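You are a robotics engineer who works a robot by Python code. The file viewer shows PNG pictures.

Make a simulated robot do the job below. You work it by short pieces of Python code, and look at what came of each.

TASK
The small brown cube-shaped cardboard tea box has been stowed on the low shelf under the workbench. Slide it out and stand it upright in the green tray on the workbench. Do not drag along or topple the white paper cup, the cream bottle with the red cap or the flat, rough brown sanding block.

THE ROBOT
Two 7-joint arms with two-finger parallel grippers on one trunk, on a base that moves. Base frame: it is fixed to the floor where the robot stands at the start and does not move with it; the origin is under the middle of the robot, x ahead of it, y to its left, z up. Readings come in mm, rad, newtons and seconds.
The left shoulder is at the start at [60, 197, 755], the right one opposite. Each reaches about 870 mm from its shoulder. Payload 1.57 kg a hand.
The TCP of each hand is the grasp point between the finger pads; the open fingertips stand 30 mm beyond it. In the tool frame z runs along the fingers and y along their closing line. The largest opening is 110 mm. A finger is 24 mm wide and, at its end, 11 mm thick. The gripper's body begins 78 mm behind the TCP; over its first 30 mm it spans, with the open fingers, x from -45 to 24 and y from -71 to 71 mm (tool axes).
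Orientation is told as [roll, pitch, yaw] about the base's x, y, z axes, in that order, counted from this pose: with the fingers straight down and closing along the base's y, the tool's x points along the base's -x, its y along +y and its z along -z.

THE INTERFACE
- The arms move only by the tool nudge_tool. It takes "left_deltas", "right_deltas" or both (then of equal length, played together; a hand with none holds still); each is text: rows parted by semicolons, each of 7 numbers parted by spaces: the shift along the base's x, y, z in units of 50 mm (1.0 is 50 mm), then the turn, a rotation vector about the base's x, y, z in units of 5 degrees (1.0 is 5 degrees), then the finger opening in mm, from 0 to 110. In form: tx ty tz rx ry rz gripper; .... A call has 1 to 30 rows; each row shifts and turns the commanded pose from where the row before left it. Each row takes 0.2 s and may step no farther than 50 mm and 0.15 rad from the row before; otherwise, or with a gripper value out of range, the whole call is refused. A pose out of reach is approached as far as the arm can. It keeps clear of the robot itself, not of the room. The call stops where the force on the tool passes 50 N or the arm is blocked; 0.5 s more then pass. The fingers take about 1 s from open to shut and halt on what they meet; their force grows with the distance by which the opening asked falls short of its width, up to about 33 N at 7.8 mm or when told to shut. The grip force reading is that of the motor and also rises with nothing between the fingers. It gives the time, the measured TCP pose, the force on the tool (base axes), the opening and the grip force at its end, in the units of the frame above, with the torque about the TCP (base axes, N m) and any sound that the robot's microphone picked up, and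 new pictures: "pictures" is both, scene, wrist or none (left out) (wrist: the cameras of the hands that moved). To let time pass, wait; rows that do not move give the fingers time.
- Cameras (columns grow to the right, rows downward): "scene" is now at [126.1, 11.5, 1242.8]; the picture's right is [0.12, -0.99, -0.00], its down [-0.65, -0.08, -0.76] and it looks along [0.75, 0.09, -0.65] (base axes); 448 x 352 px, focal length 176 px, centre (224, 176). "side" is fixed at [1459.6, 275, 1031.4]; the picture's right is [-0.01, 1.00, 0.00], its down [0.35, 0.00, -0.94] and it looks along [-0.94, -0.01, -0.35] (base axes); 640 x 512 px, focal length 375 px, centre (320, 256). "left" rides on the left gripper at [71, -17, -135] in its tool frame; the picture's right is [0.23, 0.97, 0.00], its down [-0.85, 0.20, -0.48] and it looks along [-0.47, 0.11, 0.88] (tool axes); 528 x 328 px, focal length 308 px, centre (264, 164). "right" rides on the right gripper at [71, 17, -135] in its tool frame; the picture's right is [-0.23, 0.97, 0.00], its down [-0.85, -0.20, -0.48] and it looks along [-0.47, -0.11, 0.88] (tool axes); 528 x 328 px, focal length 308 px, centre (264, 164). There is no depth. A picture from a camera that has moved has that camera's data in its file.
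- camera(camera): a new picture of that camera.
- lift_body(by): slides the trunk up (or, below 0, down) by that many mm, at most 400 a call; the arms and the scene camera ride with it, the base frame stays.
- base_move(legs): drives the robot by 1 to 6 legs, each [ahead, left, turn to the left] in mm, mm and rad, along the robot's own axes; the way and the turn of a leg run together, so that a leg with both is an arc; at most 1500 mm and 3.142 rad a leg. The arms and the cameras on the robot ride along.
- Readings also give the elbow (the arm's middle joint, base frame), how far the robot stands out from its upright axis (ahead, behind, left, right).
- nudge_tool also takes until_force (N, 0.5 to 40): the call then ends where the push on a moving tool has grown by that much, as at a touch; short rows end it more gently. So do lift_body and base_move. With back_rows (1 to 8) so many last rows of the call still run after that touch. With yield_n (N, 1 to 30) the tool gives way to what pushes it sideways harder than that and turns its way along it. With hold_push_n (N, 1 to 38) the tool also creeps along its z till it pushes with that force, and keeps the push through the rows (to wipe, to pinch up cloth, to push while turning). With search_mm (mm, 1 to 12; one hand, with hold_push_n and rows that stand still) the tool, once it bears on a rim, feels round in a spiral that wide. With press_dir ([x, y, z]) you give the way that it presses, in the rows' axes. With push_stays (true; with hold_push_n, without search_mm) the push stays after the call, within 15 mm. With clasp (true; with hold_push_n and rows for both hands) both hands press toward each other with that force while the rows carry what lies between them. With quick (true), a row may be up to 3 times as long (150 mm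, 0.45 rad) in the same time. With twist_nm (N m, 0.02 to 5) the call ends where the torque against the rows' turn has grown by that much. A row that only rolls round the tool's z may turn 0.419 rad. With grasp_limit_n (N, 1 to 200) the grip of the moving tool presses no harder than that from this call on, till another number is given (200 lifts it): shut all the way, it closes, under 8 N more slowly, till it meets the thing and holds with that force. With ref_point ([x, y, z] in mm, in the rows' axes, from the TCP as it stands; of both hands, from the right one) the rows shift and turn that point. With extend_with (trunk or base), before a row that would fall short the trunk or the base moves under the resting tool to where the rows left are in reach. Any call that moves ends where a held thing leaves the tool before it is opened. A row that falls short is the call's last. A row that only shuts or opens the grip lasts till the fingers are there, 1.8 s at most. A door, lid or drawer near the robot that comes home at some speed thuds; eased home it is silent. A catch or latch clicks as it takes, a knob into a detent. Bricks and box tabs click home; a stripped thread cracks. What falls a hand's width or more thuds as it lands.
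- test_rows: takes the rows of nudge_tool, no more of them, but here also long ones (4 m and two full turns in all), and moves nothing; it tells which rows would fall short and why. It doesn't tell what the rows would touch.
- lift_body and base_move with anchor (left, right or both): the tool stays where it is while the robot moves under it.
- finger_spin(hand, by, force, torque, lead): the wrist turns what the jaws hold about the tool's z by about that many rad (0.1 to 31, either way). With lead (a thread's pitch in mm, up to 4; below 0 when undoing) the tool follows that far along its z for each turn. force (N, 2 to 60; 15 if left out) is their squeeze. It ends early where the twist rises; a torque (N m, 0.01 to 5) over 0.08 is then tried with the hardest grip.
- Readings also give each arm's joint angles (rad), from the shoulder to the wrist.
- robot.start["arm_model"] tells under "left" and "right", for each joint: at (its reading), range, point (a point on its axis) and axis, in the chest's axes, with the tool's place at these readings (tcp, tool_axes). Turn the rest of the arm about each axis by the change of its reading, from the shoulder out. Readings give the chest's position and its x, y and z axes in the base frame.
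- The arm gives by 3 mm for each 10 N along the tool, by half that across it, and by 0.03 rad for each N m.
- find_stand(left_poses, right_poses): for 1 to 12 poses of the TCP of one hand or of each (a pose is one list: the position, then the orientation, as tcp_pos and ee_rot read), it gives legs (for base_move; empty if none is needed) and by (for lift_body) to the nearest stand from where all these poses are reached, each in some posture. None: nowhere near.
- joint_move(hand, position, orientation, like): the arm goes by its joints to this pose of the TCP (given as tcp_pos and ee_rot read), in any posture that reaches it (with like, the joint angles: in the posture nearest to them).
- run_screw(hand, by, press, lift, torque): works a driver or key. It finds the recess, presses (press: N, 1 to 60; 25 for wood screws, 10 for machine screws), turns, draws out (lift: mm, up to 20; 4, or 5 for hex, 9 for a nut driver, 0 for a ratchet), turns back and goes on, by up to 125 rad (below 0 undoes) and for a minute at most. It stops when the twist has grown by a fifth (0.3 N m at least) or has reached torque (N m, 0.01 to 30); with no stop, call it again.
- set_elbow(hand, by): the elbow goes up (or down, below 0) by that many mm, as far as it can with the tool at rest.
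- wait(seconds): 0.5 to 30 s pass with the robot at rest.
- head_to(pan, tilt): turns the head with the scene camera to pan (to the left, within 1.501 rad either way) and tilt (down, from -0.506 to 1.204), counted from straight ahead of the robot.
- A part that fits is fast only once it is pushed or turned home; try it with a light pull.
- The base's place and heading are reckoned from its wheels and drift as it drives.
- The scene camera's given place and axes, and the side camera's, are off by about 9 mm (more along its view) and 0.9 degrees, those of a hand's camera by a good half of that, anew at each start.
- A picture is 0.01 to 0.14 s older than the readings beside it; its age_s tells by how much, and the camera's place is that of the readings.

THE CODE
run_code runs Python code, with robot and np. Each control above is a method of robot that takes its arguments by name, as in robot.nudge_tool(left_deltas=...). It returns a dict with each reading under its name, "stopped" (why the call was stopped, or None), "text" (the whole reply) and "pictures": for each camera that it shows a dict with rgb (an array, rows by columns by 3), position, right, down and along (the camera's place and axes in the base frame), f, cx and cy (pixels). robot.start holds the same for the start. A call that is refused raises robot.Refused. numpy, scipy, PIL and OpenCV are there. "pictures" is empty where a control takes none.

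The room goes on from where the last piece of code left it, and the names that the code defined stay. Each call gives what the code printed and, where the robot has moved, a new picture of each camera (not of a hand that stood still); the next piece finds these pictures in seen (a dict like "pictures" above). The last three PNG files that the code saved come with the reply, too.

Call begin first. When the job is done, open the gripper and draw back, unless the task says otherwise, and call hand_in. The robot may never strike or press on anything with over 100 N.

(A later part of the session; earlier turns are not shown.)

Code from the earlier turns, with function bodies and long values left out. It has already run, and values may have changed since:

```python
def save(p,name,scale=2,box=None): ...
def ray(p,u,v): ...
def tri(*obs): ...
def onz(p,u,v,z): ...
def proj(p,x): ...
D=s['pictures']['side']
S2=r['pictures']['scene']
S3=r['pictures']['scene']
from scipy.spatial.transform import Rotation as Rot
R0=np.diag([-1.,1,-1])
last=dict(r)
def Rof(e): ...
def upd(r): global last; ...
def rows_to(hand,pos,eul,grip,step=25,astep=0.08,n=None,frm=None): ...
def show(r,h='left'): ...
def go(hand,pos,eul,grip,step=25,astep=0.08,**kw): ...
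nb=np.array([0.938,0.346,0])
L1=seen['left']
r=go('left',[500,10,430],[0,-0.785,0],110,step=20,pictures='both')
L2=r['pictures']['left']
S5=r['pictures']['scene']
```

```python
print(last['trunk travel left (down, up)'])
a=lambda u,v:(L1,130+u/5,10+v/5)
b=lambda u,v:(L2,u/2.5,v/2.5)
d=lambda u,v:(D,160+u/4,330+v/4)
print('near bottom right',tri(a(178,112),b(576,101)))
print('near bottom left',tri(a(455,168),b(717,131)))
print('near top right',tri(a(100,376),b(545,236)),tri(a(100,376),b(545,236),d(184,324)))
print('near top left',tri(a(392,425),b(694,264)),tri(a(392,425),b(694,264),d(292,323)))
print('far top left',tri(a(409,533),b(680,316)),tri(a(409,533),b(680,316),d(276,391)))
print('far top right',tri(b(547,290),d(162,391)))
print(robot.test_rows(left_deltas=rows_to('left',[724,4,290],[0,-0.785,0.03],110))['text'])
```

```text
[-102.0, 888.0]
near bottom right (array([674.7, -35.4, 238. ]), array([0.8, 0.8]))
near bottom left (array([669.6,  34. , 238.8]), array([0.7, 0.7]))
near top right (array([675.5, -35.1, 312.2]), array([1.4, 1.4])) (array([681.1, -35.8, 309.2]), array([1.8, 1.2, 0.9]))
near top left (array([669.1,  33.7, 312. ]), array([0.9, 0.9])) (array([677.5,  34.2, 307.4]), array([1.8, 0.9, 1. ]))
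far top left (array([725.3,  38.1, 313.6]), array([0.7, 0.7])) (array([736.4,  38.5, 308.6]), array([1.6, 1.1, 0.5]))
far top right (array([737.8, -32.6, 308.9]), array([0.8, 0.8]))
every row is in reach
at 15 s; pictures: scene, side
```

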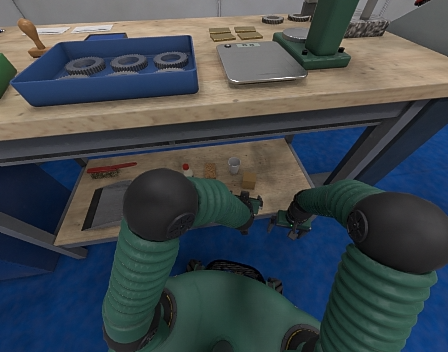

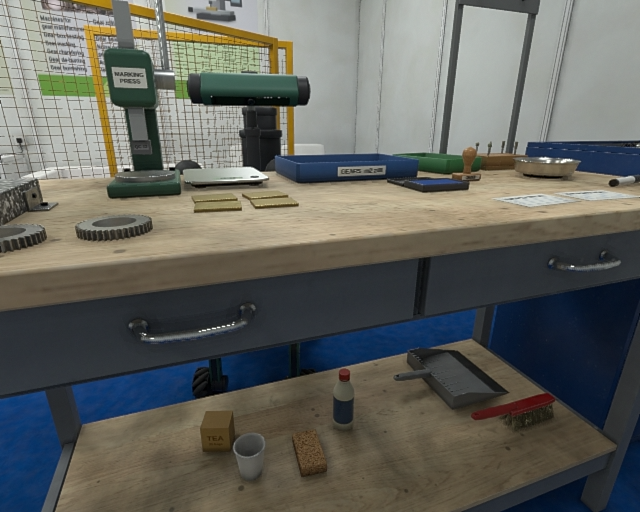

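```python
r=go('left',[615,-4,365],[0,-0.785,0.055],110,step=15,pictures='both',until_force=10)
L3=r['pictures']['left']; D3=robot.camera(camera='side')['pictures']['side']
save(L3,'a.png',2.5); save(D3,'b.png',4,(140,330,400,512))
```

```text
stopped None
  left_tcp_pos [615.9, -5.0, 364.6]
  left_ee_rot [0.0, -0.78, 0.056]
  left_contact_force [0.3, -0.3, -0.7]
  left_torque [0.04, 0.0, 0.02]
  left_gripper_width 110.2
  left_gripper_force 0.1
  left_joint angles [-0.443, 0.834, 0.073, 1.792, 1.143, -0.461, -0.73]
  left_elbow [287.2, 85.3, 789.1]
  chest position [1.1, -0.9, 605.3]
  robot x, y, heading [0.9, 0.0, 0.004]
at 21 s; pictures: scene, left, side, a.png, b.png
```

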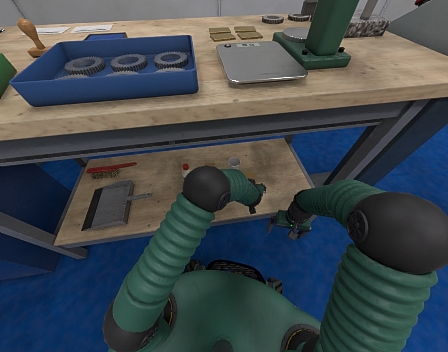

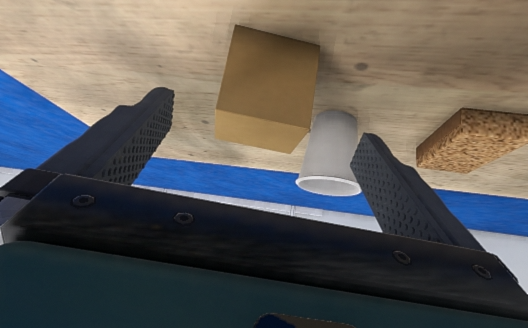

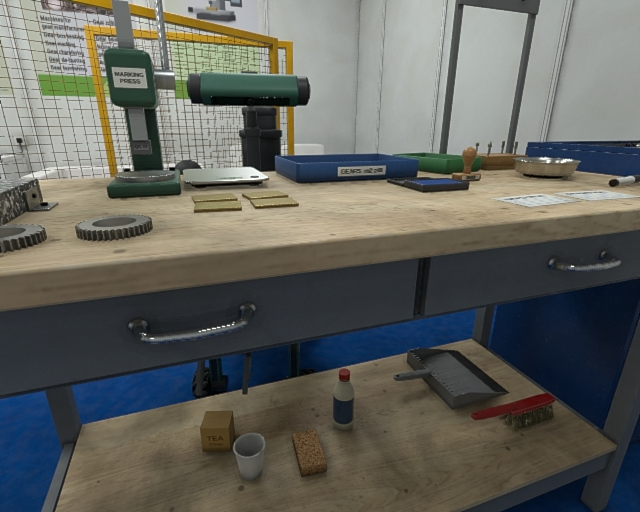

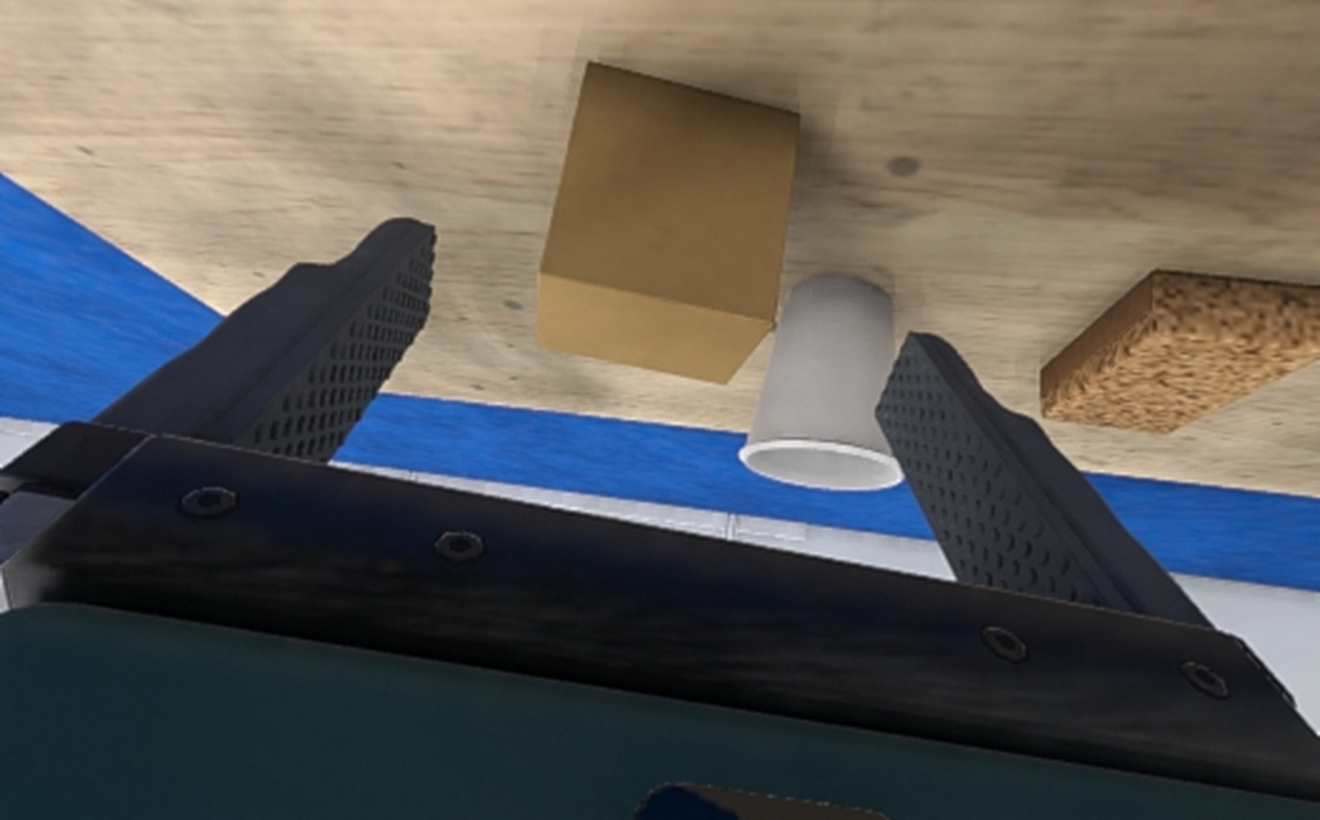

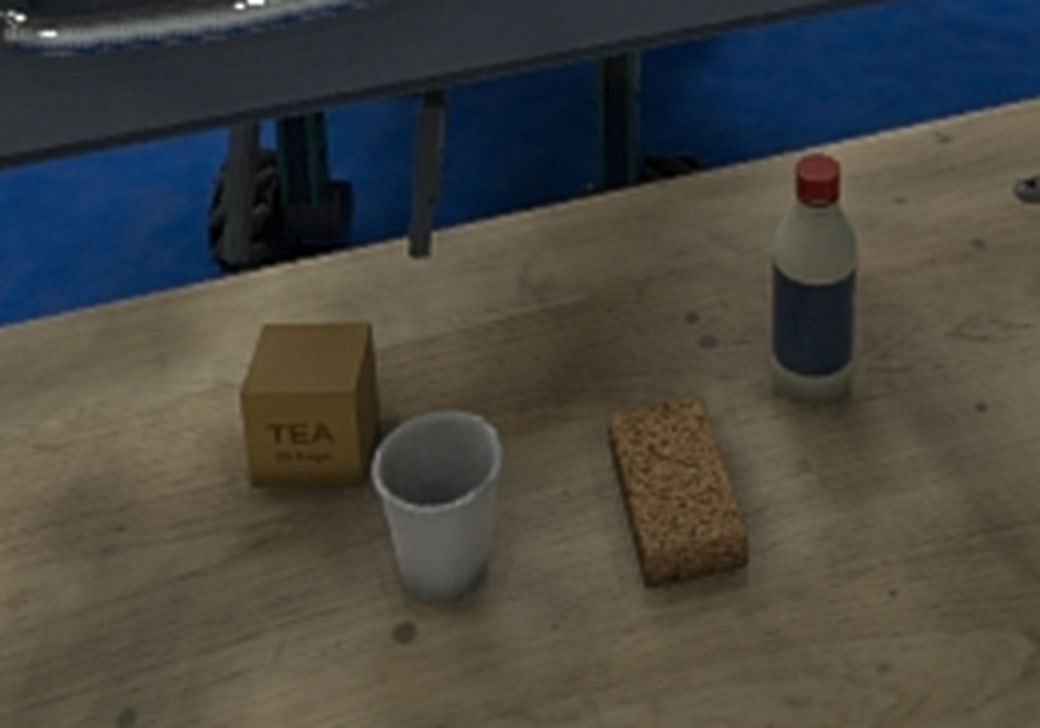

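```python
c=lambda u,v:(L3,u/2.5,v/2.5)
print('nbr',tri(a(178,112),b(576,101),c(588,61)))
print('nbl',tri(a(455,168),b(717,131),c(801,114)))
print('ntr',tri(a(100,376),b(545,236),c(539,272)))
print('ntl',tri(a(392,425),b(694,264),c(776,322)))
print('ftl',tri(a(409,533),b(680,316),c(725,384)))
print('ftr',tri(b(547,290),c(538,346)))
print('cup',tri(a(606,670),b(762,383),c(822,464)))
Rt=Rof(last['left_ee_rot']);pt=np.array(last['left_tcp_pos'])
for sy in (-1,1):
    q=pt+Rt@np.array([0,sy*60.5,30]); print(q,(proj(D3,q)-[140,330])*4, proj(L3,pt+Rt@np.array([8,sy*55,30]))*2.5)
```

```text
nbr (array([676.5, -35.9, 236.7]), array([0.8, 1. , 0.3]))
nbl (array([670.9,  34. , 237.9]), array([0.6, 0.8, 0.2]))
ntr (array([677.2, -35.6, 311.5]), array([1.2, 1.5, 0.4]))
ntl (array([668.4,  33.8, 312.7]), array([0.6, 1.2, 0.6]))
ftl (array([730.8,  37.9, 311.6]), array([0.4, 1.4, 1. ]))
ftr (array([709.8, -31.6, 321.8]), array([0.4, 0.4]))
cup (array([786.3, 101.2, 318.1]), array([0.7, 1.1, 0.4]))
[640.35153844 -64.2242688  343.27259386] [233.6 238.4] [423.75 267.  ]
[633.57907947  56.58605277 343.27259386] [414.  233.2] [892.  369.5]
at 21 s; pictures: none, as the robot has not moved
```

```python
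r=go('left',[655,-2,329],[0,-0.785,0.07],104,step=12,until_force=6)
r=go('left',[701,1,283],[0,-0.785,0.07],104,step=8,pictures='both',until_force=5)
L4=r['pictures']['left']; D4=robot.camera(camera='side')['pictures']['side']
save(L4,'a.png',2.5); save(D4,'b.png',4,(140,330,400,512))
```

```text
stopped None
  left_tcp_pos [653.7, -1.8, 327.1]
  left_ee_rot [0.007, -0.789, 0.059]
  left_contact_force [-0.2, 0.1, -0.7]
  left_torque [-0.02, 0.02, 0.02]
  left_gripper_width 104.1
  left_gripper_force 0.0
  left_joint angles [-0.428, 0.997, 0.047, 1.604, 1.147, -0.433, -0.757]
  left_elbow [316.0, 83.3, 746.4]
  chest position [1.2, -0.9, 605.3]
  robot x, y, heading [0.9, 0.0, 0.004]
  stopped None
  left_tcp_pos [699.8, -0.2, 283.7]
  left_ee_rot [-0.001, -0.787, 0.076]
  left_contact_force [0.5, -0.4, 0.0]
  left_torque [0.02, 0.0, 0.03]
  left_gripper_width 104.1
  left_gripper_force 0.0
  left_joint angles [-0.415, 1.199, 0.009, 1.319, 1.292, -0.361, -0.916]
  left_elbow [337.3, 72.8, 686.6]
  chest position [1.3, -0.9, 605.3]
  robot x, y, heading [0.9, 0.0, 0.004]
at 26 s; pictures: scene, left, side, a.png, b.png
```

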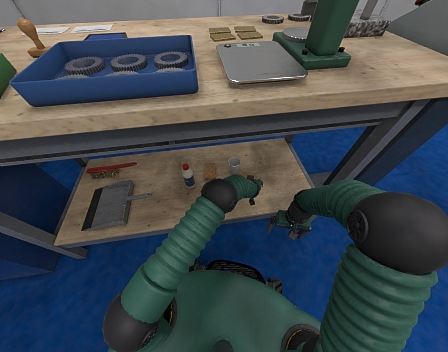

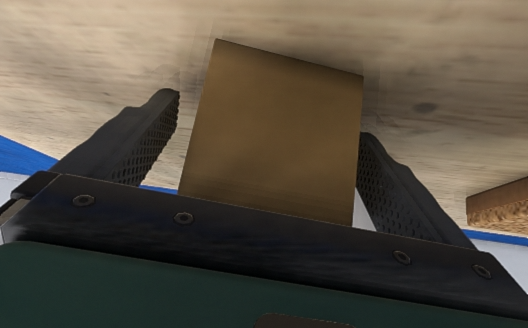

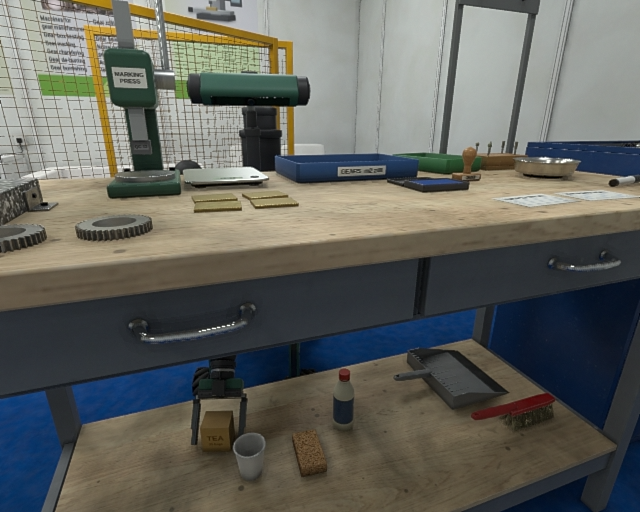

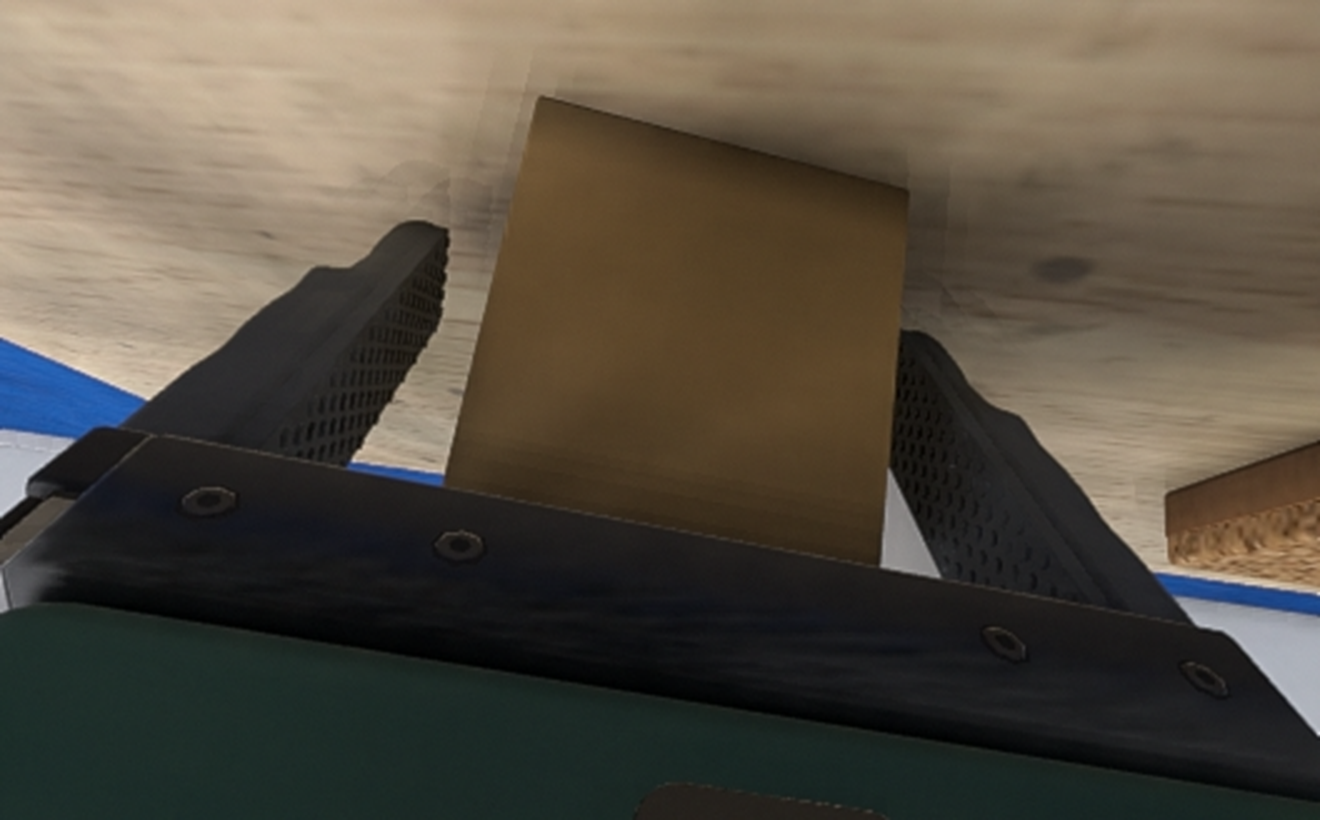

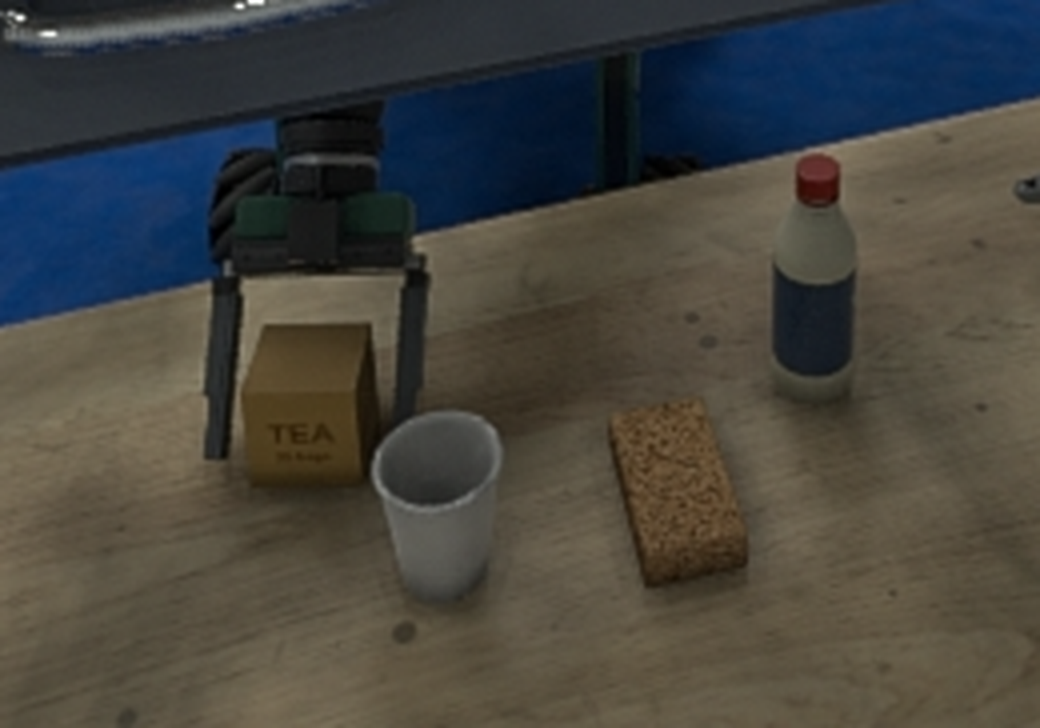

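```python
r0=robot.wait(seconds=1); print('free',r0['left_contact_force'],r0['left_torque'])
r=upd(robot.nudge_tool(left_deltas='0 0 0 0 0 0 85;0 0 0 0 0 0 0;0 0 0 0 0 0 0;0 0 0 0 0 0 0;0 0 0 0 0 0 0',grasp_limit_n=12,pictures='wrist')); show(r)
L5=r['pictures']['left']; D5=robot.camera(camera='side')['pictures']['side']
save(L5,'a.png',2); save(D5,'b.png',4,(140,330,400,512))
```

```text
free [1.2, -0.7, -0.3] [-0.01, 0.02, 0.01]
  stopped None
  left_tcp_pos [701.0, -0.1, 283.5]
  left_ee_rot [0.002, -0.779, 0.072]
  left_contact_force [0.4, 0.0, 0.3]
  left_torque [0.0, -0.03, 0.0]
  left_gripper_width 69.0
  left_gripper_force 9.8
  left_joint angles [-0.415, 1.199, 0.007, 1.311, 1.321, -0.354, -0.948]
  left_elbow [337.3, 72.8, 686.6]
  chest position [1.3, -0.9, 605.3]
  robot x, y, heading [0.9, 0.0, 0.004]
at 31 s; pictures: scene, left, side, a.png, b.png
```

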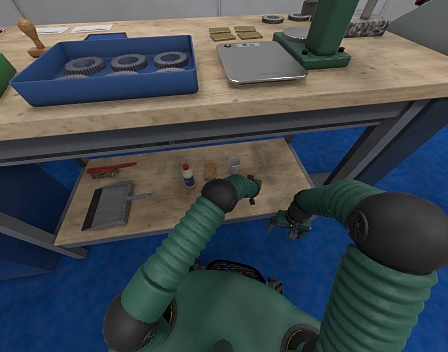

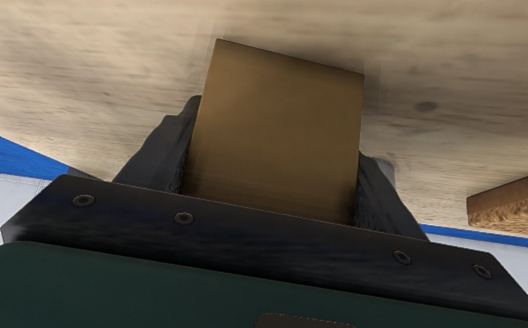

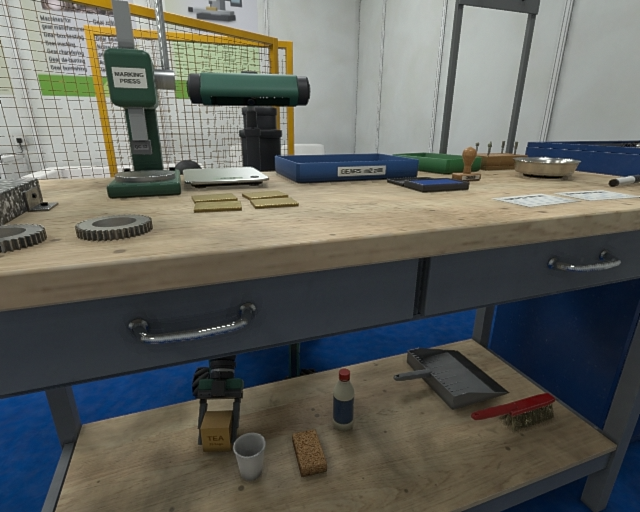

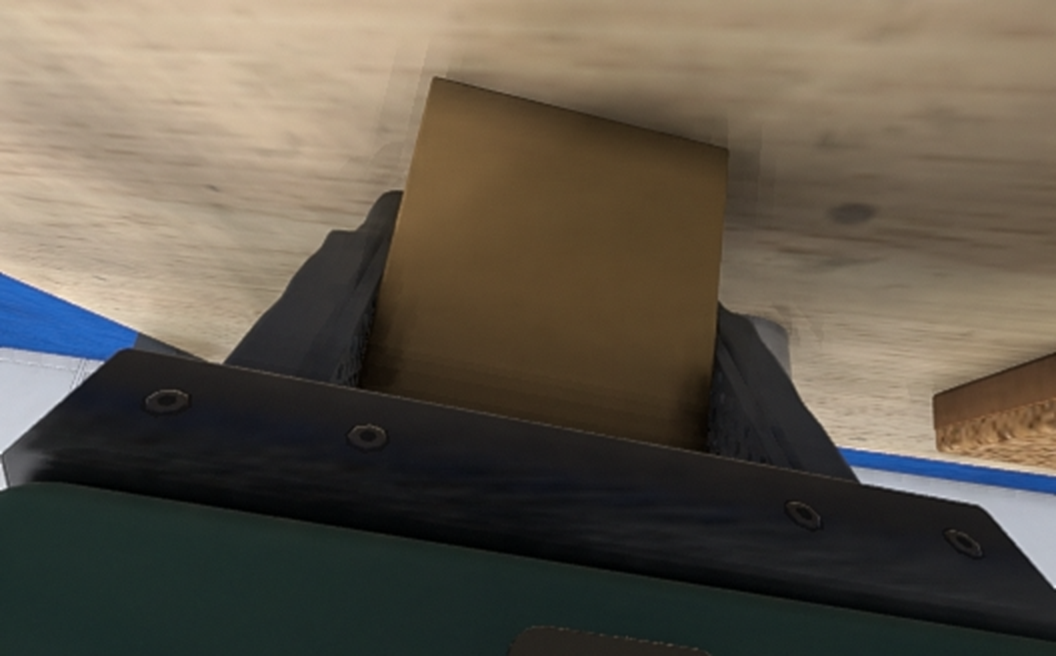

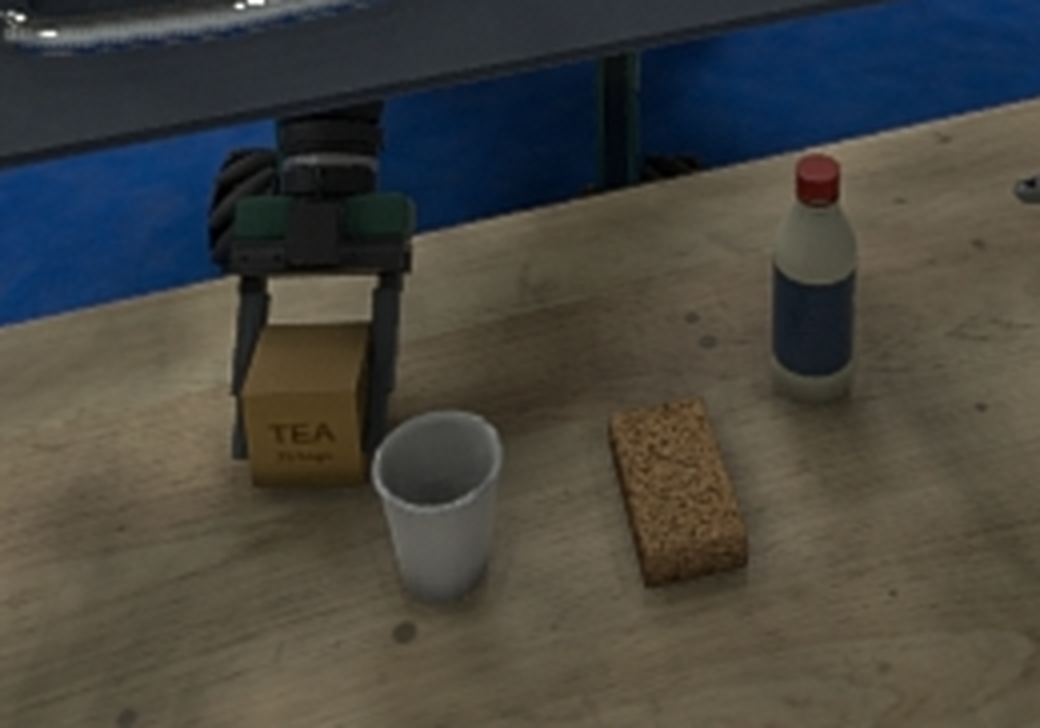

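```python
r=go('right',[380,-250,400],None,110,step=20)
r=go('left',[555,0,284],[0,-0.782,0.07],0,step=8,pictures='wrist',until_force=8)
L6=r['pictures']['left']; D6=robot.camera(camera='side')['pictures']['side']
save(L6,'a.png',2); save(D6,'b.png',4,(140,330,400,512))
```

```text
stopped None
  right_tcp_pos [377.9, -248.7, 401.8]
  right_ee_rot [-0.001, 0.001, 0.0]
  right_contact_force [0.1, -0.2, -0.5]
  right_torque [-0.04, -0.04, -0.02]
  right_gripper_width 109.8
  right_gripper_force 0.0
  right_joint angles [0.047, 0.312, -0.124, 2.283, 0.073, 0.548, -0.227]
  right_elbow [188.8, -205.5, 891.6]
  chest position [1.2, -1.1, 605.3]
  robot x, y, heading [0.9, 0.0, 0.004]
  stopped None
  left_tcp_pos [554.5, 2.2, 283.4]
  left_ee_rot [-0.001, -0.782, 0.075]
  left_contact_force [0.4, 0.5, -0.4]
  left_torque [0.03, -0.02, 0.01]
  left_gripper_width 69.0
  left_gripper_force 9.1
  left_joint angles [-0.428, 0.991, 0.162, 1.929, 0.848, -0.703, -0.368]
  left_elbow [313.6, 76.9, 748.2]
  chest position [1.1, -1.1, 605.3]
  robot x, y, heading [0.9, 0.0, 0.004]
at 39 s; pictures: scene, right, left, side, a.png, b.png
```

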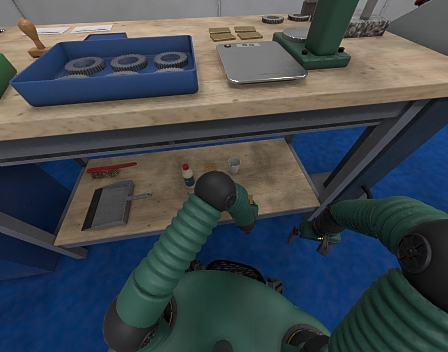

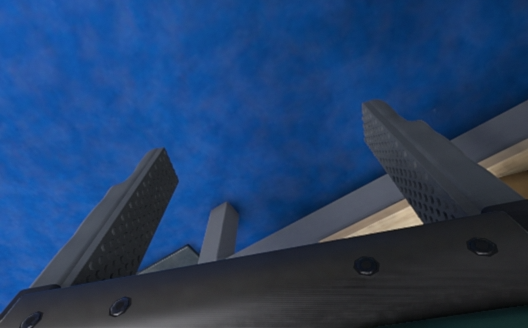

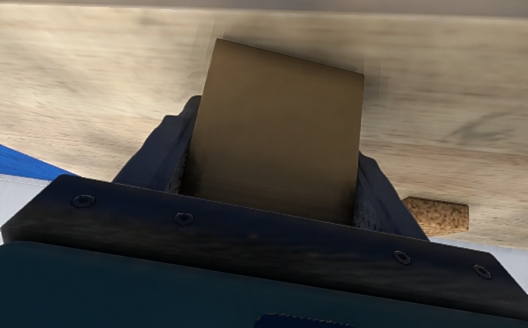

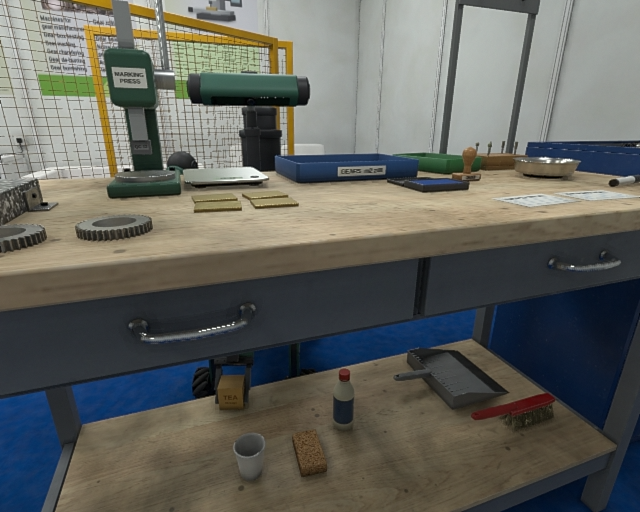

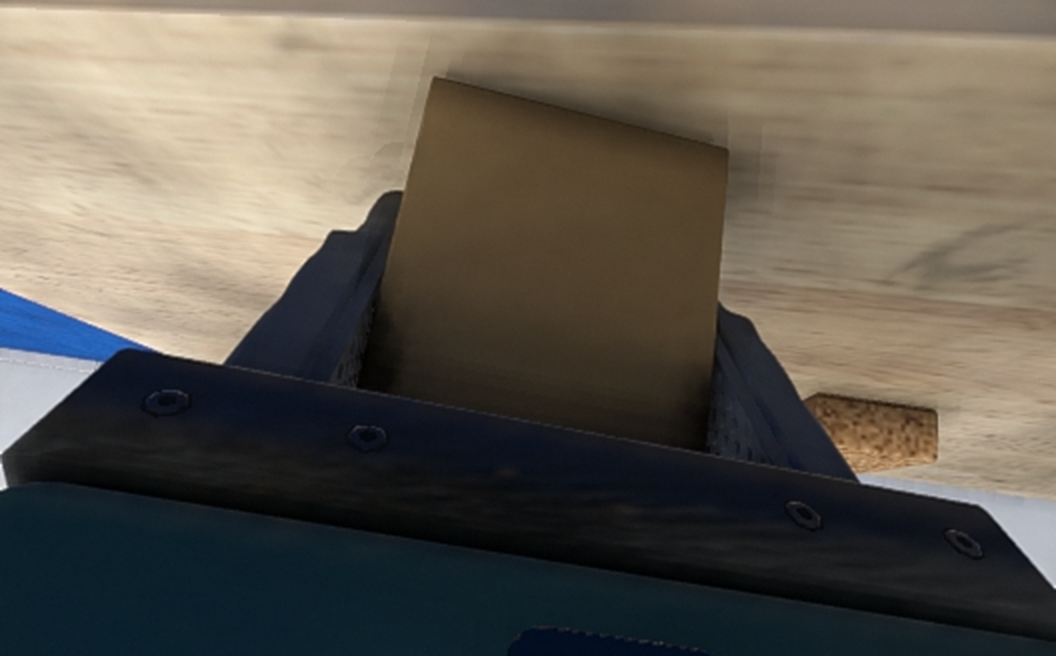

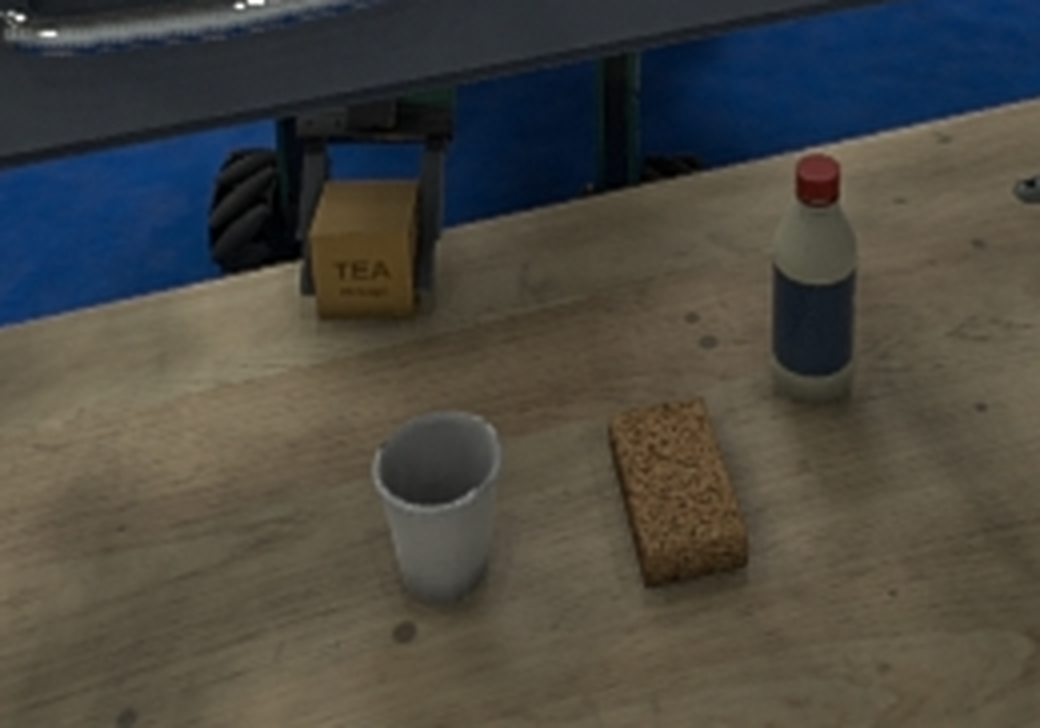

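```python
r=go('left',[535,5,310],[0,-0.782,0.07],0,step=8,until_force=8)
r=go('left',[490,70,380],[0,-0.782,0.15],0,step=15)
w=robot.wait(seconds=1); print(w['left_contact_force'],w['left_torque'])
print('fence',onz(S3,893/3,577/3,0),onz(S3,935/3,487/3,150),onz(S3,1344/3,905/3,150))
r=upd(robot.head_to(pan=-1.5,tilt=0.8)); SR=r['pictures']['scene']; save(SR,'a.png',2.5)
r=upd(robot.head_to(pan=1.5,tilt=0.8)); SL=r['pictures']['scene']; save(SL,'b.png',2.5)
print(r['stands out'])
```

```text
stopped None
  left_tcp_pos [535.2, 3.7, 308.6]
  left_ee_rot [0.002, -0.788, 0.067]
  left_contact_force [-0.2, -0.3, -0.5]
  left_torque [0.01, 0.03, -0.03]
  left_gripper_width 69.0
  left_gripper_force 9.8
  left_joint angles [-0.436, 0.895, 0.176, 2.04, 0.86, -0.723, -0.358]
  left_elbow [298.6, 79.8, 772.4]
  chest position [1.0, -1.1, 605.3]
  robot x, y, heading [0.9, 0.0, 0.004]
  stopped None
  left_tcp_pos [490.4, 72.2, 381.2]
  left_ee_rot [-0.005, -0.785, 0.15]
  left_contact_force [0.1, -0.1, -1.4]
  left_torque [0.01, -0.02, 0.04]
  left_gripper_width 69.0
  left_gripper_force 9.7
  left_joint angles [-0.363, 0.583, 0.171, 2.353, 0.876, -0.696, -0.312]
  left_elbow [245.9, 120.1, 845.7]
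  chest position [0.9, -0.9, 605.3]
  robot x, y, heading [0.9, 0.0, 0.004]
[-0.6, 0.1, -0.8] [0.0, -0.01, 0.0]
fence [  277.9 -1487.3     0. ] [  303. -1847.   150.] [ -655.6 -1020.5   150. ]
[526.0, 291.0, 283.0, 320.0]
at 49 s; pictures: scene, left, side, a.png, b.png
```

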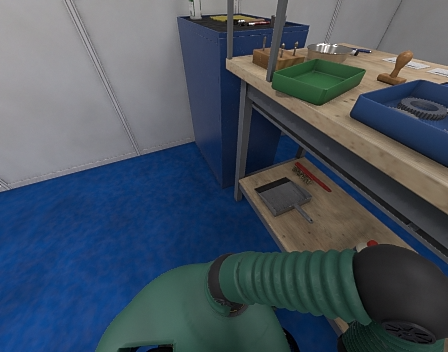

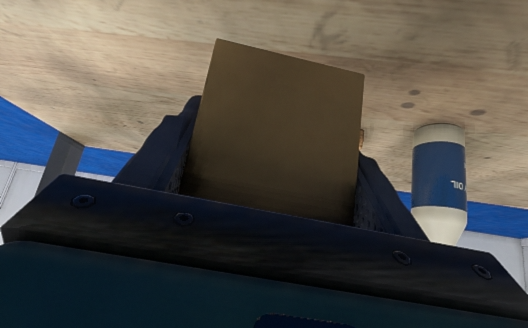

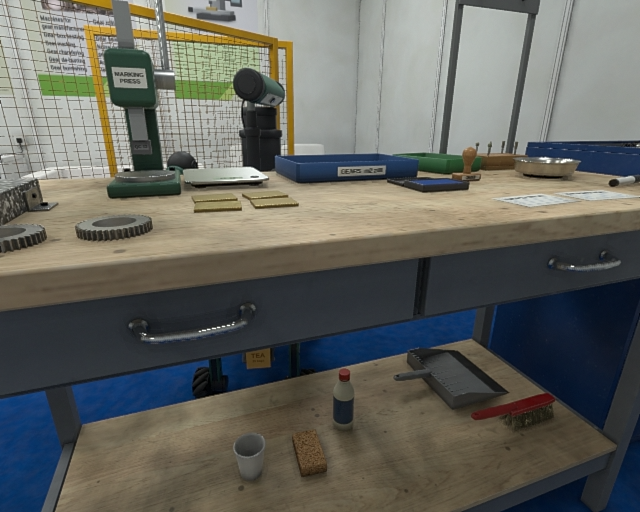

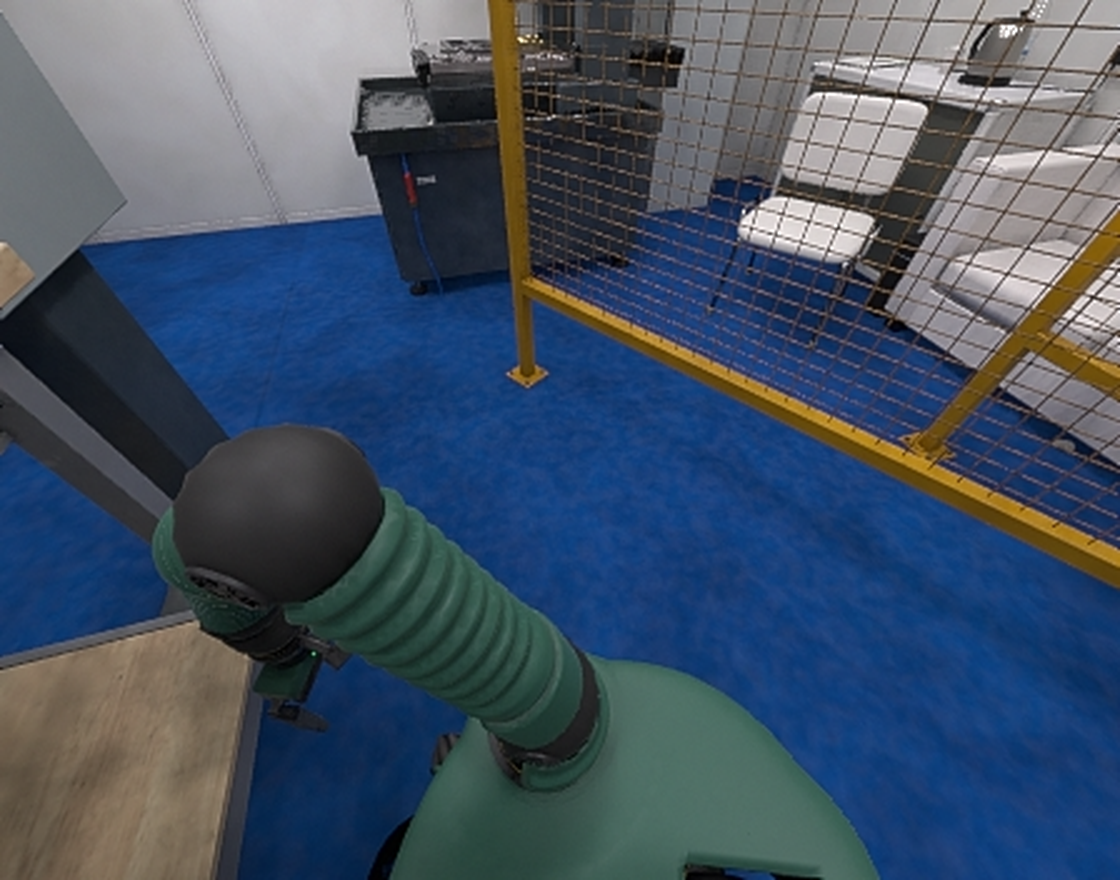

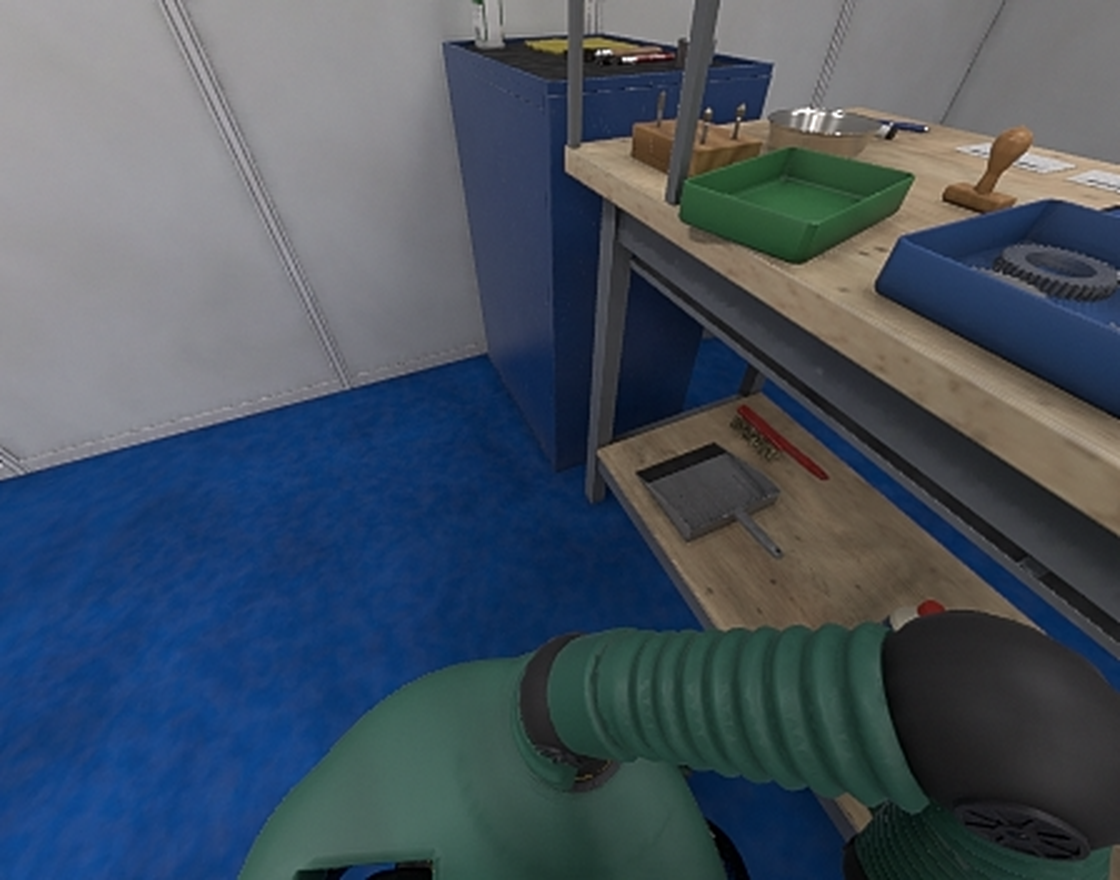

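```python
post=onz(SR,527/2.5,376/2.5,0); print('post',post)
o,dd=ray(SR,530/2.5,287/2.5); t=np.linalg.norm(post[:2]-o[:2])/np.linalg.norm(dd[:2]); zr=(o+dd*t)[2]; print('rail z',zr)
p1=onz(SR,530/2.5,287/2.5,zr);p2=onz(SR,1118/2.5,562/2.5,zr);print(p1,p2)
u=(p2-p1)[:2];u/=np.linalg.norm(u)
for B in ([0,0],[-220,30]):
    v=np.array(B)-p1[:2]; dist=abs(u[0]*v[1]-u[1]*v[0]); print(B,dist)
robot.head_to(pan=0.4,tilt=0.7)
if dist>600:
    r=upd(robot.base_move(legs=[[-220,30,0],[0,0,0.45]])); show(r); show(r,'right')
```

```text
post [  273.3 -1493.8     0. ]
rail z 376.3952659713467
[  244.  -1498.4   376.4] [-924.3 -553.3  376.4]
[0, 0] 1011.4897727131862
[-220, 30] 896.4489861052431
  stopped None
  left_tcp_pos [192.3, 305.5, 379.9]
  left_ee_rot [-0.004, -0.783, 0.6]
  left_contact_force [0.0, 0.3, 0.1]
  left_torque [-0.01, 0.01, 0.01]
  left_gripper_width 69.0
  left_gripper_force 9.9
  left_joint angles [-0.365, 0.585, 0.171, 2.351, 0.878, -0.696, -0.314]
  left_elbow [-51.0, 244.1, 846.6]
  chest position [-217.2, 29.5, 605.8]
  robot x, y, heading [-222.3, 28.3, 0.452]
  stopped None
  right_tcp_pos [228.5, -32.0, 401.2]
  right_ee_rot [0.001, 0.005, 0.448]
  right_contact_force [-0.7, -0.1, 0.8]
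  right_torque [-0.01, -0.02, -0.01]
  right_gripper_width 109.8
  right_gripper_force 0.1
  right_joint angles [0.044, 0.314, -0.124, 2.281, 0.072, 0.55, -0.223]
  right_elbow [41.3, -77.4, 891.0]
  chest position [-217.2, 29.5, 605.8]
  robot x, y, heading [-222.3, 28.3, 0.452]
at 54 s; pictures: scene, right, left, side
```

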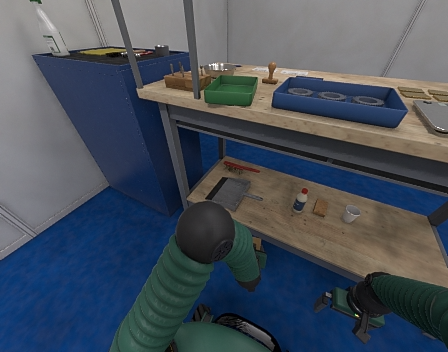

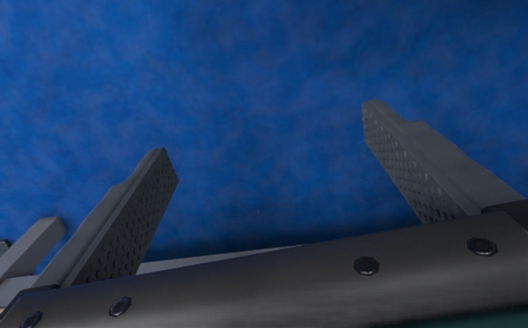

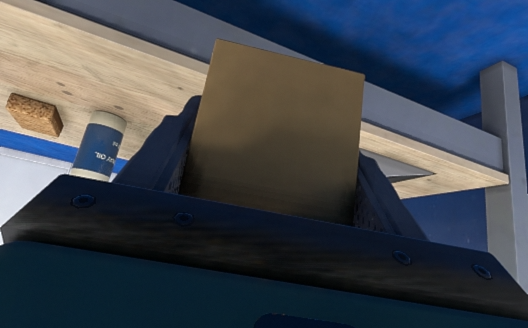

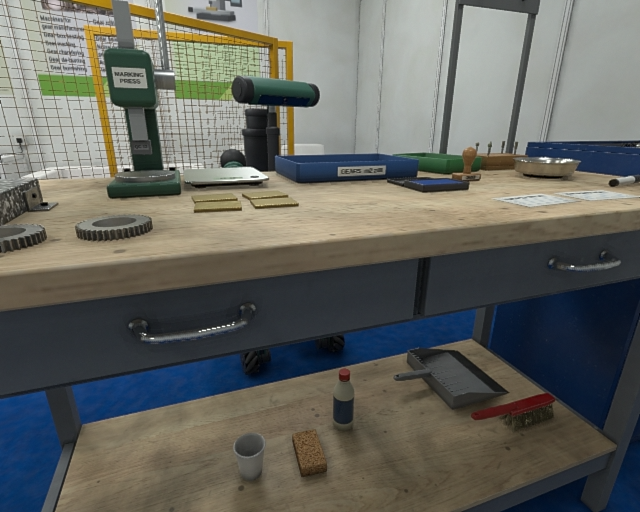

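```python
S6=seen['scene']
r=upd(robot.lift_body(by=300)); show(r)
r=upd(robot.lift_body(by=270)); show(r); show(r,'right')
r=go('left',[190,360,1060],[0,-0.782,0.62],0,step=15,pictures='both')
S7=r['pictures']['scene'];L7=r['pictures']['left']
save(S7,'a.png',3); save(L7,'b.png',2)
```

```text
stopped None
  left_tcp_pos [191.7, 306.5, 679.4]
  left_ee_rot [-0.004, -0.783, 0.6]
  left_contact_force [0.7, -0.6, -0.3]
  left_torque [0.0, -0.01, 0.0]
  left_gripper_width 69.0
  left_gripper_force 10.2
  left_joint angles [-0.361, 0.586, 0.176, 2.351, 0.878, -0.7, -0.314]
  left_elbow [-46.5, 243.9, 1146.8]
  chest position [-216.1, 27.7, 906.2]
  robot x, y, heading [-222.3, 28.3, 0.452]
  stopped None
  left_tcp_pos [192.1, 305.9, 949.5]
  left_ee_rot [-0.005, -0.784, 0.599]
  left_contact_force [0.0, -0.1, -0.4]
  left_torque [0.01, 0.01, 0.0]
  left_gripper_width 69.0
  left_gripper_force 9.9
  left_joint angles [-0.365, 0.578, 0.173, 2.354, 0.885, -0.695, -0.319]
  left_elbow [-50.5, 242.9, 1416.8]
  chest position [-215.8, 29.0, 1174.7]
  robot x, y, heading [-222.3, 28.3, 0.452]
  stopped None
  right_tcp_pos [229.0, -30.4, 971.1]
  right_ee_rot [0.001, 0.003, 0.448]
  right_contact_force [-0.3, 0.5, 0.1]
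  right_torque [0.02, 0.01, 0.01]
  right_gripper_width 109.8
  right_gripper_force 0.0
  right_joint angles [0.047, 0.309, -0.122, 2.283, 0.07, 0.553, -0.223]
  right_elbow [40.2, -76.5, 1461.0]
  chest position [-215.8, 29.0, 1174.7]
  robot x, y, heading [-222.3, 28.3, 0.452]
  stopped None
  left_tcp_pos [190.4, 360.6, 1061.6]
  left_ee_rot [-0.005, -0.78, 0.622]
  left_contact_force [-1.0, 0.2, -0.1]
  left_torque [0.0, -0.02, -0.01]
  left_gripper_width 69.0
  left_gripper_force 10.7
  left_joint angles [-0.34, 0.208, 0.014, 2.339, 1.271, -0.38, -0.859]
  left_elbow [-151.8, 243.1, 1471.8]
  chest position [-215.9, 29.3, 1174.7]
  robot x, y, heading [-222.3, 28.3, 0.452]
at 65 s; pictures: scene, right, left, side, a.png, b.png
```

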